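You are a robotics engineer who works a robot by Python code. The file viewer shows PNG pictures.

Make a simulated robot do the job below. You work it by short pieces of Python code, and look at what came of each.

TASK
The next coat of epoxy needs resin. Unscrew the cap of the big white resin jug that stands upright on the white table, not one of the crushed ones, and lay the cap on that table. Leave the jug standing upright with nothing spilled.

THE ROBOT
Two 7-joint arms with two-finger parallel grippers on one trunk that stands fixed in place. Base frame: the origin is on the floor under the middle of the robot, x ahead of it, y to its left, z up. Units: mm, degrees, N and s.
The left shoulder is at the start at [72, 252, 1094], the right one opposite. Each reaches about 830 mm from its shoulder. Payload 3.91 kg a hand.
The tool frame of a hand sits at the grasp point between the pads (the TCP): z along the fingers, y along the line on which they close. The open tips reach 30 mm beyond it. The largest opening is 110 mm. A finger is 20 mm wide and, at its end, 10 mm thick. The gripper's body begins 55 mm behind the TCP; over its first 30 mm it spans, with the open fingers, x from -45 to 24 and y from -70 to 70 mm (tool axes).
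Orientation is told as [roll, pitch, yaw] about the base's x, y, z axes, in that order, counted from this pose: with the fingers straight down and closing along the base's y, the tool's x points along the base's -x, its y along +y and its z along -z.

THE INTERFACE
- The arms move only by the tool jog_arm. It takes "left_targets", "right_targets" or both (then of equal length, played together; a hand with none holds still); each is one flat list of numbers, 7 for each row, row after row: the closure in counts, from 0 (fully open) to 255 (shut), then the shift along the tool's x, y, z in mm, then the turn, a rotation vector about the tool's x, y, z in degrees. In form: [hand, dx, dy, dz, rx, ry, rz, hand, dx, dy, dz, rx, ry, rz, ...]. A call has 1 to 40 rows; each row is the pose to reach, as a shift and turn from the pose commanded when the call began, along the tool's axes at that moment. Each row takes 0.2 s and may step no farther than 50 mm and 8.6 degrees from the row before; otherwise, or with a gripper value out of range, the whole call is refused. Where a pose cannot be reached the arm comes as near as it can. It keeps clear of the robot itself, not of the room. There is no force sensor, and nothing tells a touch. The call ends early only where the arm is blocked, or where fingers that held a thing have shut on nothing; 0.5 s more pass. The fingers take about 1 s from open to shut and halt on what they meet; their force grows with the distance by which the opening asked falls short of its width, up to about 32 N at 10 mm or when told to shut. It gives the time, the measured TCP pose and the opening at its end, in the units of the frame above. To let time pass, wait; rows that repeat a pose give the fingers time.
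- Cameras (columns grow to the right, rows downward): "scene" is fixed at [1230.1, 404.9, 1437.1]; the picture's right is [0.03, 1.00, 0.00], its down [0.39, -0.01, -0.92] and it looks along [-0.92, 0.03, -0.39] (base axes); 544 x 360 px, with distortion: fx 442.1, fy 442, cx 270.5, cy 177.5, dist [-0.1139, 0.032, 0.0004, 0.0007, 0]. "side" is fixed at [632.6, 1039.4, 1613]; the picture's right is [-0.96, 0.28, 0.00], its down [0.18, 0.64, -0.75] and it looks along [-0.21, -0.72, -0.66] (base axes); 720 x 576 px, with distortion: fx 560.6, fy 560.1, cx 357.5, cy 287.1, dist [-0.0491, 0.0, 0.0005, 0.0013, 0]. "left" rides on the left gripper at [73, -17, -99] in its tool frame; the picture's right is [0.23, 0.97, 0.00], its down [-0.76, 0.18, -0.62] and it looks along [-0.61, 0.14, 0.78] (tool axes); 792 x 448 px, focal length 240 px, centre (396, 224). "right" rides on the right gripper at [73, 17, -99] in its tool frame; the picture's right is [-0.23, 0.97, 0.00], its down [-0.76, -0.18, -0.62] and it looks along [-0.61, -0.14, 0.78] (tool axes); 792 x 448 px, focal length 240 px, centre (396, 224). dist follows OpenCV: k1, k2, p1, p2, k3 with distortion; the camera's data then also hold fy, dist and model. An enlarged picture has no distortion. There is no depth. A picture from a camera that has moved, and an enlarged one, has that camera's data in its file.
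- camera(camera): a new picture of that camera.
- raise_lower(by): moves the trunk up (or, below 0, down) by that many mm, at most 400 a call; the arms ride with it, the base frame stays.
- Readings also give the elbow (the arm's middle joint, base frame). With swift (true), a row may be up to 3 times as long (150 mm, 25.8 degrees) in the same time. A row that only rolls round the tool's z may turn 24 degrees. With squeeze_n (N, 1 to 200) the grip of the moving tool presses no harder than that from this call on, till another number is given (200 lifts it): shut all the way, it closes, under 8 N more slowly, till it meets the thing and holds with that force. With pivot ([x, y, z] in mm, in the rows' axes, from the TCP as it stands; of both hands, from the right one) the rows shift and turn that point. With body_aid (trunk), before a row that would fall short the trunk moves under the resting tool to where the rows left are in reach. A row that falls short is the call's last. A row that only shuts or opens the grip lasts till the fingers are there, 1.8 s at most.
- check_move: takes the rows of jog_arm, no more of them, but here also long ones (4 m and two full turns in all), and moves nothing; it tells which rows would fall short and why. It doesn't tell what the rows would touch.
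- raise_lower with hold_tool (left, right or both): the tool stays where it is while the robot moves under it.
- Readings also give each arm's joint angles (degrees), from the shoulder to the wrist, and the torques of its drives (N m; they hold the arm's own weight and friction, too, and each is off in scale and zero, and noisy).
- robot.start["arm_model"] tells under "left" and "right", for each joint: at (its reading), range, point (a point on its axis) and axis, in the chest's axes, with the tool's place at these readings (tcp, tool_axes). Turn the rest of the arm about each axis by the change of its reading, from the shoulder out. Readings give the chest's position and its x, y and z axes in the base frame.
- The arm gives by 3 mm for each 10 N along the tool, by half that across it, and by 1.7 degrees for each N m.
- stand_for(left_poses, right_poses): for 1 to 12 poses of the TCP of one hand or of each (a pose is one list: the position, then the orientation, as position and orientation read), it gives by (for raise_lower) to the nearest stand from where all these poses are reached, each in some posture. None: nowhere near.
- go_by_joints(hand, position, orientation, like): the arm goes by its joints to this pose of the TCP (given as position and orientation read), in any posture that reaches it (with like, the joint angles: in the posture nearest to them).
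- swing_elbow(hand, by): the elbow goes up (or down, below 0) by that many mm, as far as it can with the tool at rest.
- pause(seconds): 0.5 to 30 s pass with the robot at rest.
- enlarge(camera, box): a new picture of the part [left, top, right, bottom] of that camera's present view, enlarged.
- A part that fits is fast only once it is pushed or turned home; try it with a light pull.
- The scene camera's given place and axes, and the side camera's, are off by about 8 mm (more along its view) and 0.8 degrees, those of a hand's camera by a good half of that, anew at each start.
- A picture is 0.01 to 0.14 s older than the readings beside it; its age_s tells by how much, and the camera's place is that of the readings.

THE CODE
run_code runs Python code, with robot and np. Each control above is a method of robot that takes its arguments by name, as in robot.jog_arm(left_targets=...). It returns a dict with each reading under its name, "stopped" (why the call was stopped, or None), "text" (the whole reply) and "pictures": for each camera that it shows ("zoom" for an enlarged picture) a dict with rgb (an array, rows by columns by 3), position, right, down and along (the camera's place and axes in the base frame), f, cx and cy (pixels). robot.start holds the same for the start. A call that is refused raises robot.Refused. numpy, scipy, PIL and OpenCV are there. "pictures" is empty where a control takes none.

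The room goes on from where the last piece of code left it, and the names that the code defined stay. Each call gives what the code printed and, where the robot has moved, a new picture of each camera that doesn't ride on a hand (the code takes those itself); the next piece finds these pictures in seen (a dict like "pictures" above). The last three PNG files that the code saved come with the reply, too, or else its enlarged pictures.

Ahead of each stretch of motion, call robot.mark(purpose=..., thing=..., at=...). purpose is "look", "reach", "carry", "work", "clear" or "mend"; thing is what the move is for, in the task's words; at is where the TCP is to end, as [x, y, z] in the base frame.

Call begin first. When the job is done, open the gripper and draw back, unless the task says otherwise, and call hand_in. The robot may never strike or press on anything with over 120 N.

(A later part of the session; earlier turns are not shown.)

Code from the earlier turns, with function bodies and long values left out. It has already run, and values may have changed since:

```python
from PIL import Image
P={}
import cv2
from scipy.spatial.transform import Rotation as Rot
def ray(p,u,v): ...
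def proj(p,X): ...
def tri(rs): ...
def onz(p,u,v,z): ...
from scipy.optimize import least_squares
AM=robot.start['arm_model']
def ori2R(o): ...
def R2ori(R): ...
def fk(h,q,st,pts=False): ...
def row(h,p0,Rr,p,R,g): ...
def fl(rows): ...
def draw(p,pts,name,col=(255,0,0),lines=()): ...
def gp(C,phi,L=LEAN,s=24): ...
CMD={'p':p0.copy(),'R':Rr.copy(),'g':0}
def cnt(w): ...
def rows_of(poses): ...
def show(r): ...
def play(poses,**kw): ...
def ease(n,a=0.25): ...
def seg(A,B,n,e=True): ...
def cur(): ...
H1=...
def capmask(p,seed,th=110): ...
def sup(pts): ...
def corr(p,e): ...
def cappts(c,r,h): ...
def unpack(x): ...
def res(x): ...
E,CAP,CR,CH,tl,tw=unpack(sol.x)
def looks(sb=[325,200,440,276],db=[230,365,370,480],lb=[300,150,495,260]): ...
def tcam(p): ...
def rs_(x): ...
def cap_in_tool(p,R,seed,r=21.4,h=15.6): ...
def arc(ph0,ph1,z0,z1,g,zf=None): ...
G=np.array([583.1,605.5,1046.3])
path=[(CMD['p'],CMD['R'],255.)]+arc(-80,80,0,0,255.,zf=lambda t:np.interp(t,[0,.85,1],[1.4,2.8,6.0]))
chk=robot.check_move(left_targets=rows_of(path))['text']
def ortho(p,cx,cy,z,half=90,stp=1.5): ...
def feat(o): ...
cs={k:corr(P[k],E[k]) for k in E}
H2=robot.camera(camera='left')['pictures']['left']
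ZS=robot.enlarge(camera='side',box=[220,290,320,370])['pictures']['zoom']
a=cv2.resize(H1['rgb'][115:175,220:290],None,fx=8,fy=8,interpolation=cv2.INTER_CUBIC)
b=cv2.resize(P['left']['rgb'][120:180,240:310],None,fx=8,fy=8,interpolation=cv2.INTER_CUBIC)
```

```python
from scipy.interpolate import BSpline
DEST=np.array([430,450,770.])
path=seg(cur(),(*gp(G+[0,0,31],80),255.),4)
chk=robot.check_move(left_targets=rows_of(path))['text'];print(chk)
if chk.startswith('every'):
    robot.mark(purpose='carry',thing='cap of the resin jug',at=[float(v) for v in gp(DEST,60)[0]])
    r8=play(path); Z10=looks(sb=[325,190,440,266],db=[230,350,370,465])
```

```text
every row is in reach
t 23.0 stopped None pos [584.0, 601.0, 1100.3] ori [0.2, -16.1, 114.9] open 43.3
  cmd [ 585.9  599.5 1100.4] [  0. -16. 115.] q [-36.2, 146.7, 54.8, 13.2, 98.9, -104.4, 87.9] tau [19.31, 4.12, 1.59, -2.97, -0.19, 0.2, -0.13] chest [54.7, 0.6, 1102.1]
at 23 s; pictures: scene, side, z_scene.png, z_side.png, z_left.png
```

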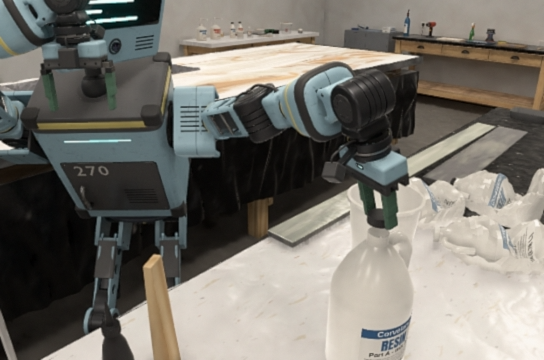

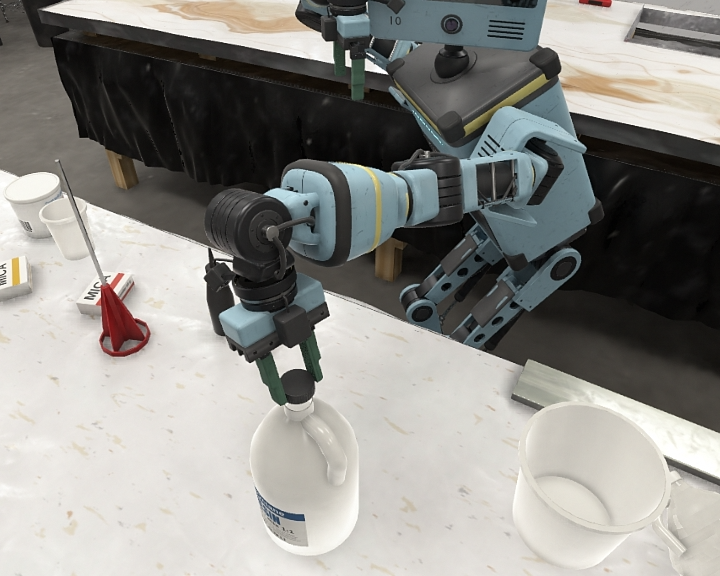

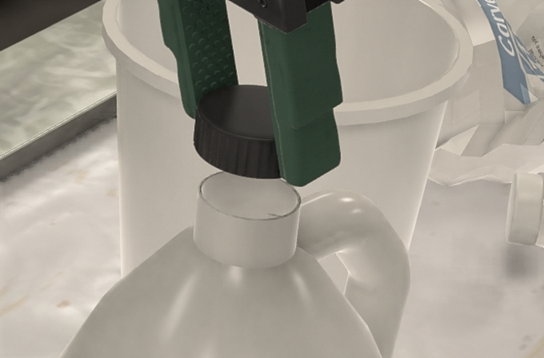

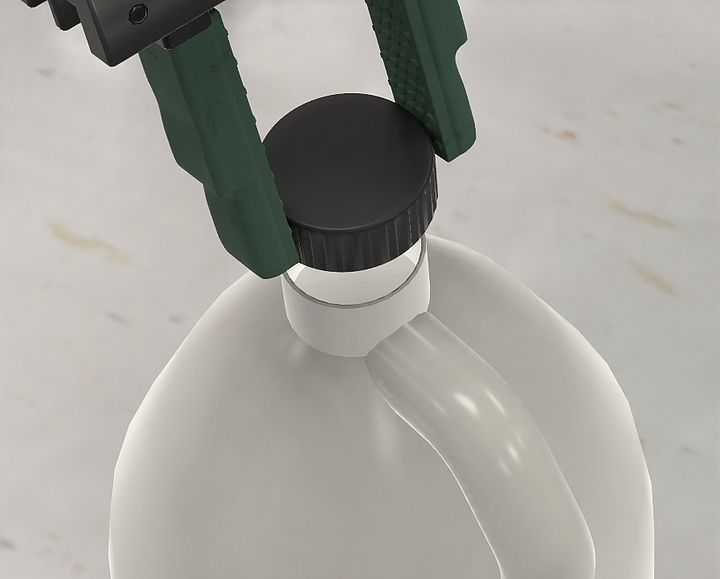

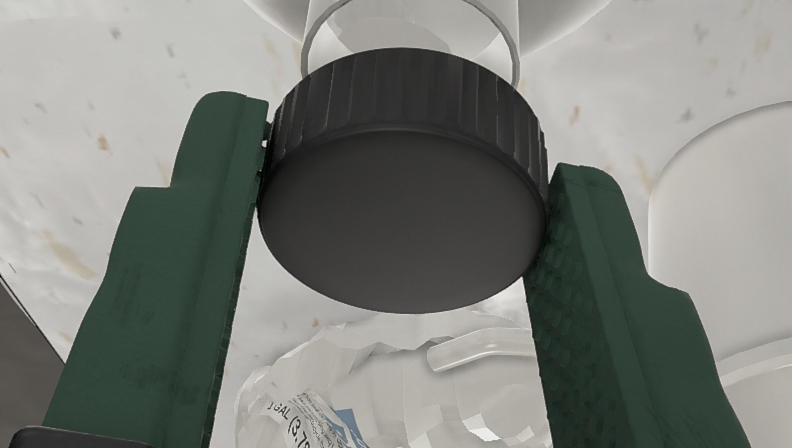

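```python
B=tri([ray(cs['scene'],386,196),ray(cs['side'],595,464)])[0];print('bucket rim',B,np.linalg.norm(onz(cs['side'],520,450,B[2])-B))
A0=G+[0,0,31]
ctrl=np.array([A0,[470,490,A0[2]+8],[430,450,A0[2]-15],[430,450,900],DEST+[0,0,8]])
bs=BSpline([0,0,0,0,.5,1,1,1,1],ctrl,3);tt=np.linspace(0,1,400);pp=bs(tt);sl=np.r_[0,np.cumsum(np.linalg.norm(np.diff(pp,axis=0),axis=1))]
ts=np.clip(ease(16,.3),0,1)
path=[(*gp(bs(np.interp(t*sl[-1],sl,tt)),80-20*t),255.) for t in ts]
print(robot.check_move(left_targets=rows_of(path))['text'])
q=np.array(r8['left_joint angles']);lo,hi=np.array(AM['left']['range']).T
for p,R,g in path:
    def f(x):
        X,RR=fk('left',x,r8);return np.r_[X-p,5*Rot.from_matrix(RR.T@R).as_rotvec(degrees=True),.05*(x-q)]
    q=least_squares(f,np.clip(q,lo+.01,hi-.01),bounds=(lo,hi)).x
    J=fk('left',q,r8,True)[2];print(p.round(),round(np.linalg.norm(p[:2]-G[:2])),q.round(),'elbow',J[3].round(),'wrist',J[5].round())
```

```text
bucket rim [203.4 732.7 930.2] 101.66080857439611
every row is in reach
[ 583.  596. 1101.] 9 [ -33.  143.   55.   23.   99. -104.   93.] elbow [ 330.  433. 1204.] wrist [ 605.  549. 1283.]
[ 573.  587. 1101.] 21 [ -28.  138.   54.   37.   98. -104.  100.] elbow [ 305.  458. 1215.] wrist [ 595.  539. 1284.]
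[ 558.  571. 1102.] 43 [ -24.  133.   54.   50.   97. -105.  107.] elbow [ 279.  480. 1222.] wrist [ 579.  523. 1285.]
[ 536.  549. 1103.] 74 [ -19.  128.   54.   63.   97. -106.  114.] elbow [ 253.  500. 1225.] wrist [ 556.  500. 1285.]
[ 508.  520. 1102.] 114 [ -15.  123.   55.   77.   98. -108.  121.] elbow [ 227.  518. 1223.] wrist [ 526.  471. 1285.]
[ 478.  490. 1097.] 156 [ -11.  119.   55.   89.   99. -110.  128.] elbow [ 206.  532. 1218.] wrist [ 495.  440. 1280.]
[ 452.  463. 1078.] 193 [ -10.  115.   55.  100.  100. -110.  134.] elbow [ 192.  543. 1207.] wrist [ 467.  413. 1260.]
[ 440.  451. 1039.] 211 [ -12.  112.   54.  107.   98. -106.  138.] elbow [ 185.  551. 1191.] wrist [ 453.  401. 1222.]
[435. 447. 997.] 217 [ -15.  110.   52.  111.   95. -101.  139.] elbow [ 183.  556. 1176.] wrist [ 447.  396. 1180.]
[433. 445. 954.] 220 [-19. 109.  50. 114.  91. -96. 140.] elbow [ 184.  559. 1163.] wrist [ 443.  393. 1137.]
[432. 444. 912.] 222 [-23. 109.  48. 115.  87. -91. 140.] elbow [ 188.  560. 1152.] wrist [ 440.  392. 1094.]
[431. 444. 872.] 222 [-28. 110.  45. 115.  83. -85. 140.] elbow [ 195.  559. 1143.] wrist [ 438.  392. 1055.]
[431. 443. 841.] 222 [-32. 111.  44. 115.  80. -81. 141.] elbow [ 202.  557. 1137.] wrist [ 437.  391. 1024.]
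[431. 443. 819.] 223 [-35. 111.  43. 114.  78. -77. 141.] elbow [ 209.  555. 1132.] wrist [ 436.  391. 1001.]
[431. 443. 806.] 223 [-37. 112.  43. 113.  77. -75. 142.] elbow [ 213.  553. 1129.] wrist [435. 391. 988.]
[431. 443. 801.] 223 [-37. 112.  42. 113.  76. -75. 142.] elbow [ 215.  553. 1128.] wrist [435. 391. 984.]
at 23 s; pictures: scene, side
```

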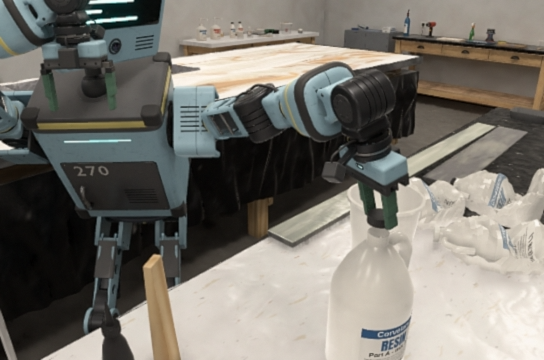

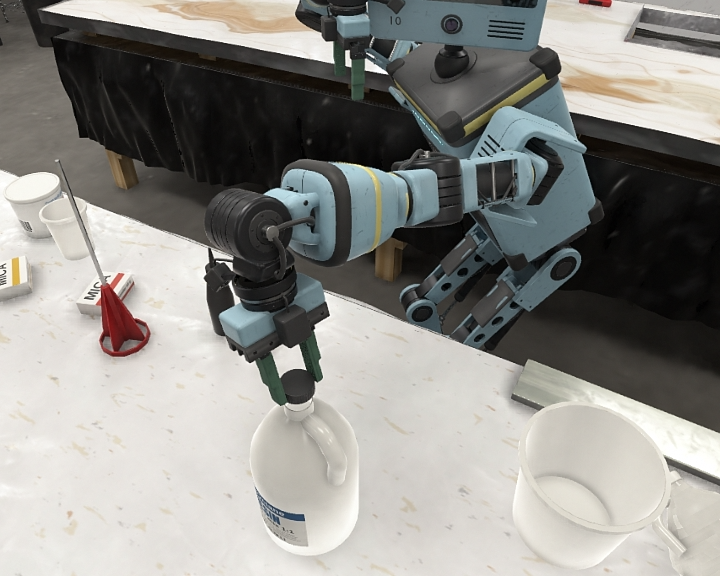

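```python
ctrl[-1]=DEST+[0,0,.5]
bs=BSpline([0,0,0,0,.5,1,1,1,1],ctrl,3);pp=bs(tt);sl=np.r_[0,np.cumsum(np.linalg.norm(np.diff(pp,axis=0),axis=1))]
ts=np.clip(ease(18,.36),0,1)
path=[(*gp(bs(np.interp(t*sl[-1],sl,tt)),80-30*t),255.) for t in ts]
chk=robot.check_move(left_targets=rows_of(path))['text'];print(chk)
def box(c,X,w,h):
    a,b=proj(cs[c],X)[0];H,W=cs[c]['rgb'].shape[:2];a=np.clip(a,w,W-w);b=np.clip(b,h,H-h);return [int(a-w),int(b-h),int(a+w),int(b+h)]
if chk.startswith('every'):
    robot.mark(purpose='carry',thing='cap of the resin jug',at=[float(v) for v in path[-1][0]])
    r9=play(path); Z11=looks(sb=box('scene',DEST,50,33),db=box('side',DEST,60,48))
    print(cap_in_tool(Z11['left'],CMD['R'],(400,220)))
    H3=robot.camera(camera='left')['pictures']['left']
```

```text
every row is in reach
t 26.9 stopped None pos [431.6, 443.8, 793.1] ori [0.4, -16.1, 85.0] open 42.7
  cmd [429.4 443.4 793.6] [  0. -16.  85.] q [-28.0, 117.0, 27.6, 114.2, 76.2, -65.1, 135.5] tau [12.08, 5.01, 6.86, -0.68, -0.26, -0.1, -0.2] chest [54.8, 0.7, 1102.0]
(array([ 19.2859942 ,  -4.45849086, -11.19930969]), np.float64(7.215801734368446))
at 27 s; pictures: scene, side, z_scene.png, z_side.png, z_left.png
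```

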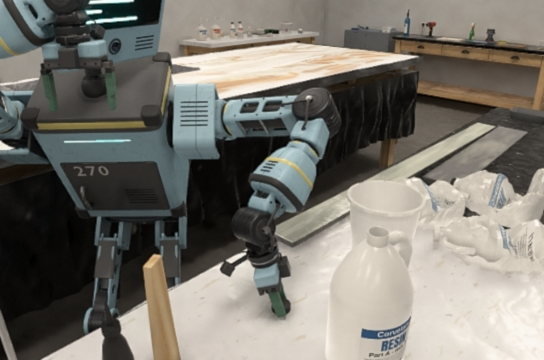

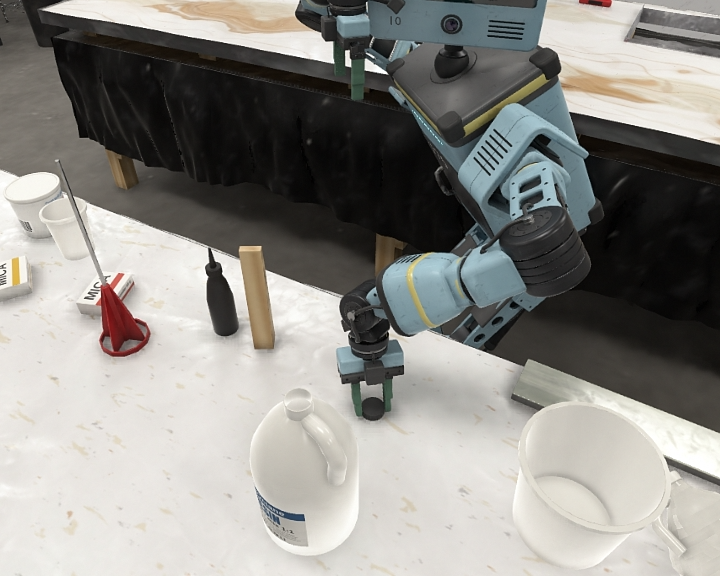

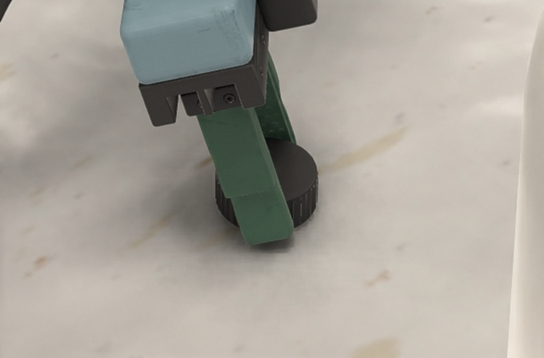

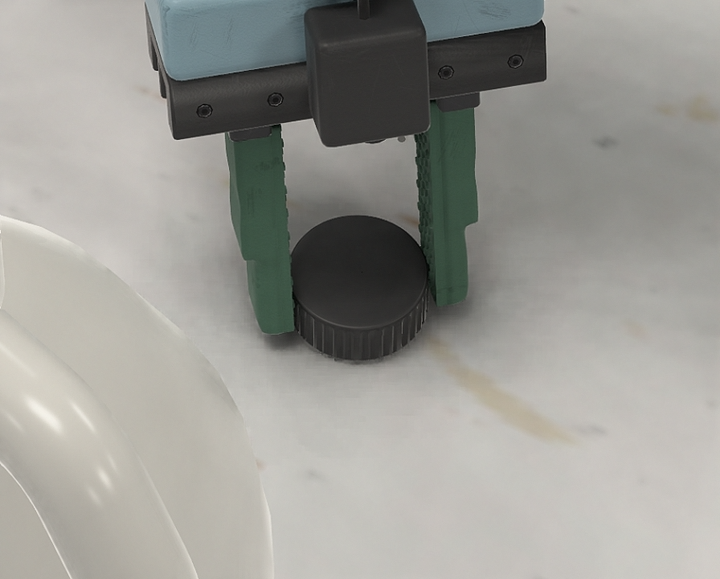

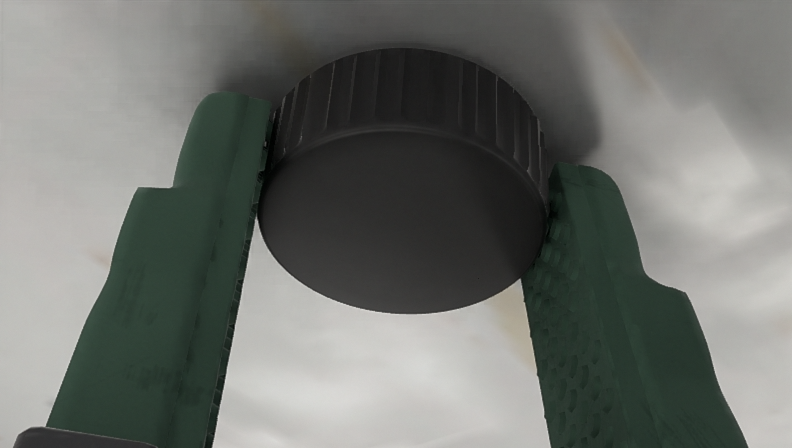

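```python
a=corr(Z11['scene'],E['scene']);b=corr(Z11['side'],E['side'])
print('cap top',tri([ray(a,267,169),ray(b,360,272)]),'fleck',tri([ray(a,408,129),ray(b,572,442)]),tri([ray(a,372,149),ray(b,500,402)]),tri([ray(a,386,274),ray(b,262,465)]))
for z in (758,760,762,764): print(z,onz(a,408,129,z),onz(b,572,442,z),'|',onz(a,267,169,z+15.6),onz(b,360,272,z+15.6))
```

```text
cap top (array([429.5, 447.3, 776.2]), [0.3, 0.3]) fleck (array([384. , 512.4, 759.7]), [0.4, 0.4]) (array([400.5, 494.8, 762.3]), [0.2, 0.2]) (array([474.1, 493.7, 758.2]), [0.4, 0.4])
758 [382.4 512.9 758. ] [383.2 510.9 758. ] | [426.  447.3 773.6] [429.1 445.8 773.6]
760 [384.9 512.6 760. ] [383.8 512.2 760. ] | [428.5 447.1 775.6] [429.6 447.2 775.6]
762 [387.4 512.3 762. ] [384.4 513.4 762. ] | [430.9 447.  777.6] [430.1 448.6 777.6]
764 [389.9 511.9 764. ] [384.9 514.6 764. ] | [433.3 446.9 779.6] [430.6 450.  779.6]
at 27 s; pictures: none, as the robot has not moved
```

```python
pa=CMD['p'].copy();Ra=CMD['R']
path=[(pa-[0,0,.7],Ra,255.),(pa-[0,0,.7],Ra,cnt(70))]
for t in np.clip(ease(10,.3),0,1):
    path.append((pa+np.array([-45*t*t,-40*t*t,260*t]),Ra,float(round(cnt(70)*max(0,1-1.5*t)))))
chk=robot.check_move(left_targets=rows_of(path))['text'];print(chk)
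if chk.startswith('every'):
    robot.mark(purpose='clear',thing='cap of the resin jug',at=[float(v) for v in path[-1][0]])
    r10=play(path)
    for c,bx in [('scene',[240,205,455,360]),('side',[210,375,430,565])]:
        Image.fromarray(robot.enlarge(camera=c,box=bx)['pictures']['zoom']['rgb']).save(f'z_{c}.png')
```

```text
every row is in reach
t 30.1 stopped None pos [384.6, 402.5, 1053.6] ori [0.4, -16.0, 84.8] open 108.6
  cmd [ 384.4  403.4 1053.6] [  0. -16.  85.] q [9.6, 113.1, 37.7, 123.9, 104.2, -100.4, 129.1] tau [9.17, 8.85, 7.14, -3.33, -0.22, -0.24, -0.18] chest [54.8, 0.6, 1101.7]
at 30 s; pictures: scene, side, z_scene.png, z_side.png
```

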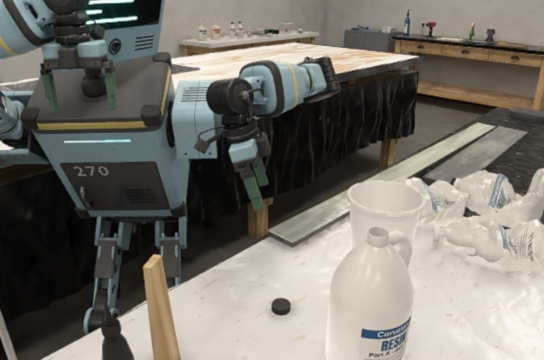

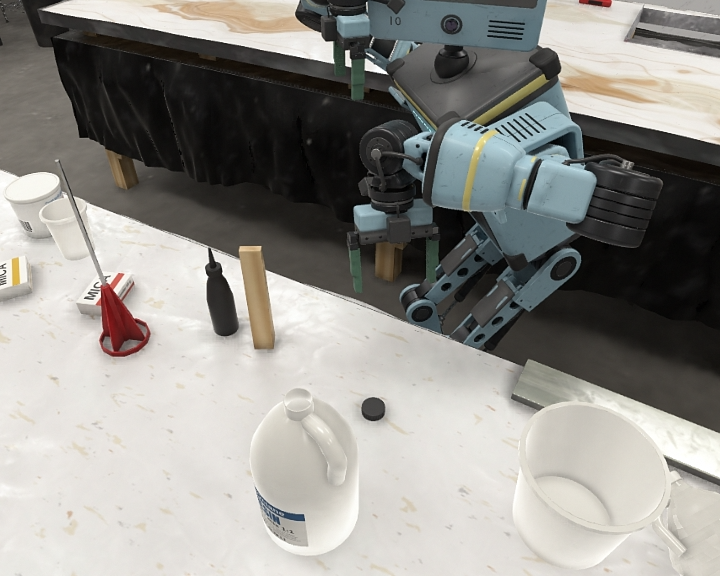

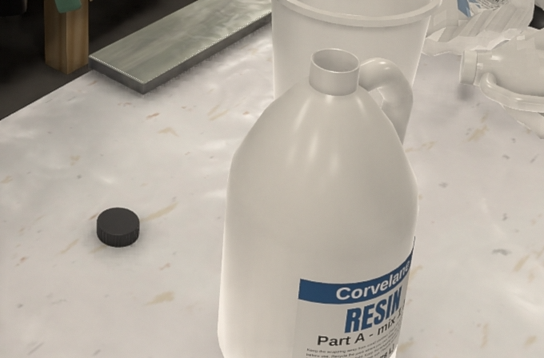

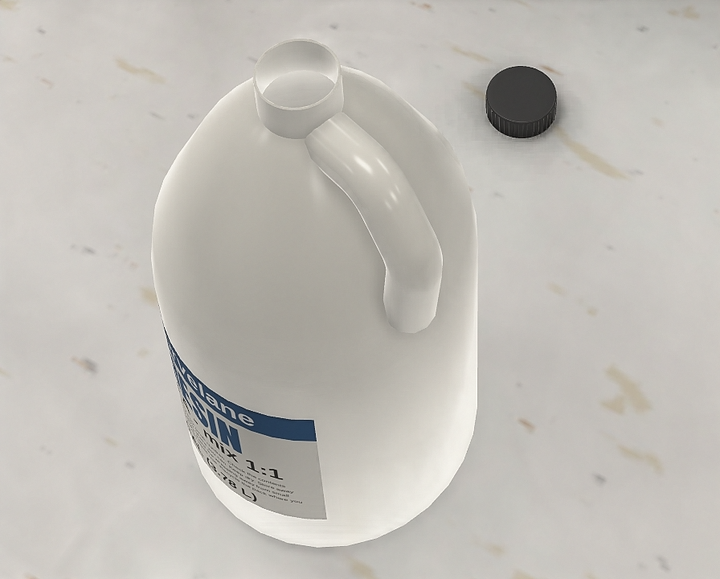

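Request:
hand_in()

```text
Handed in.
```

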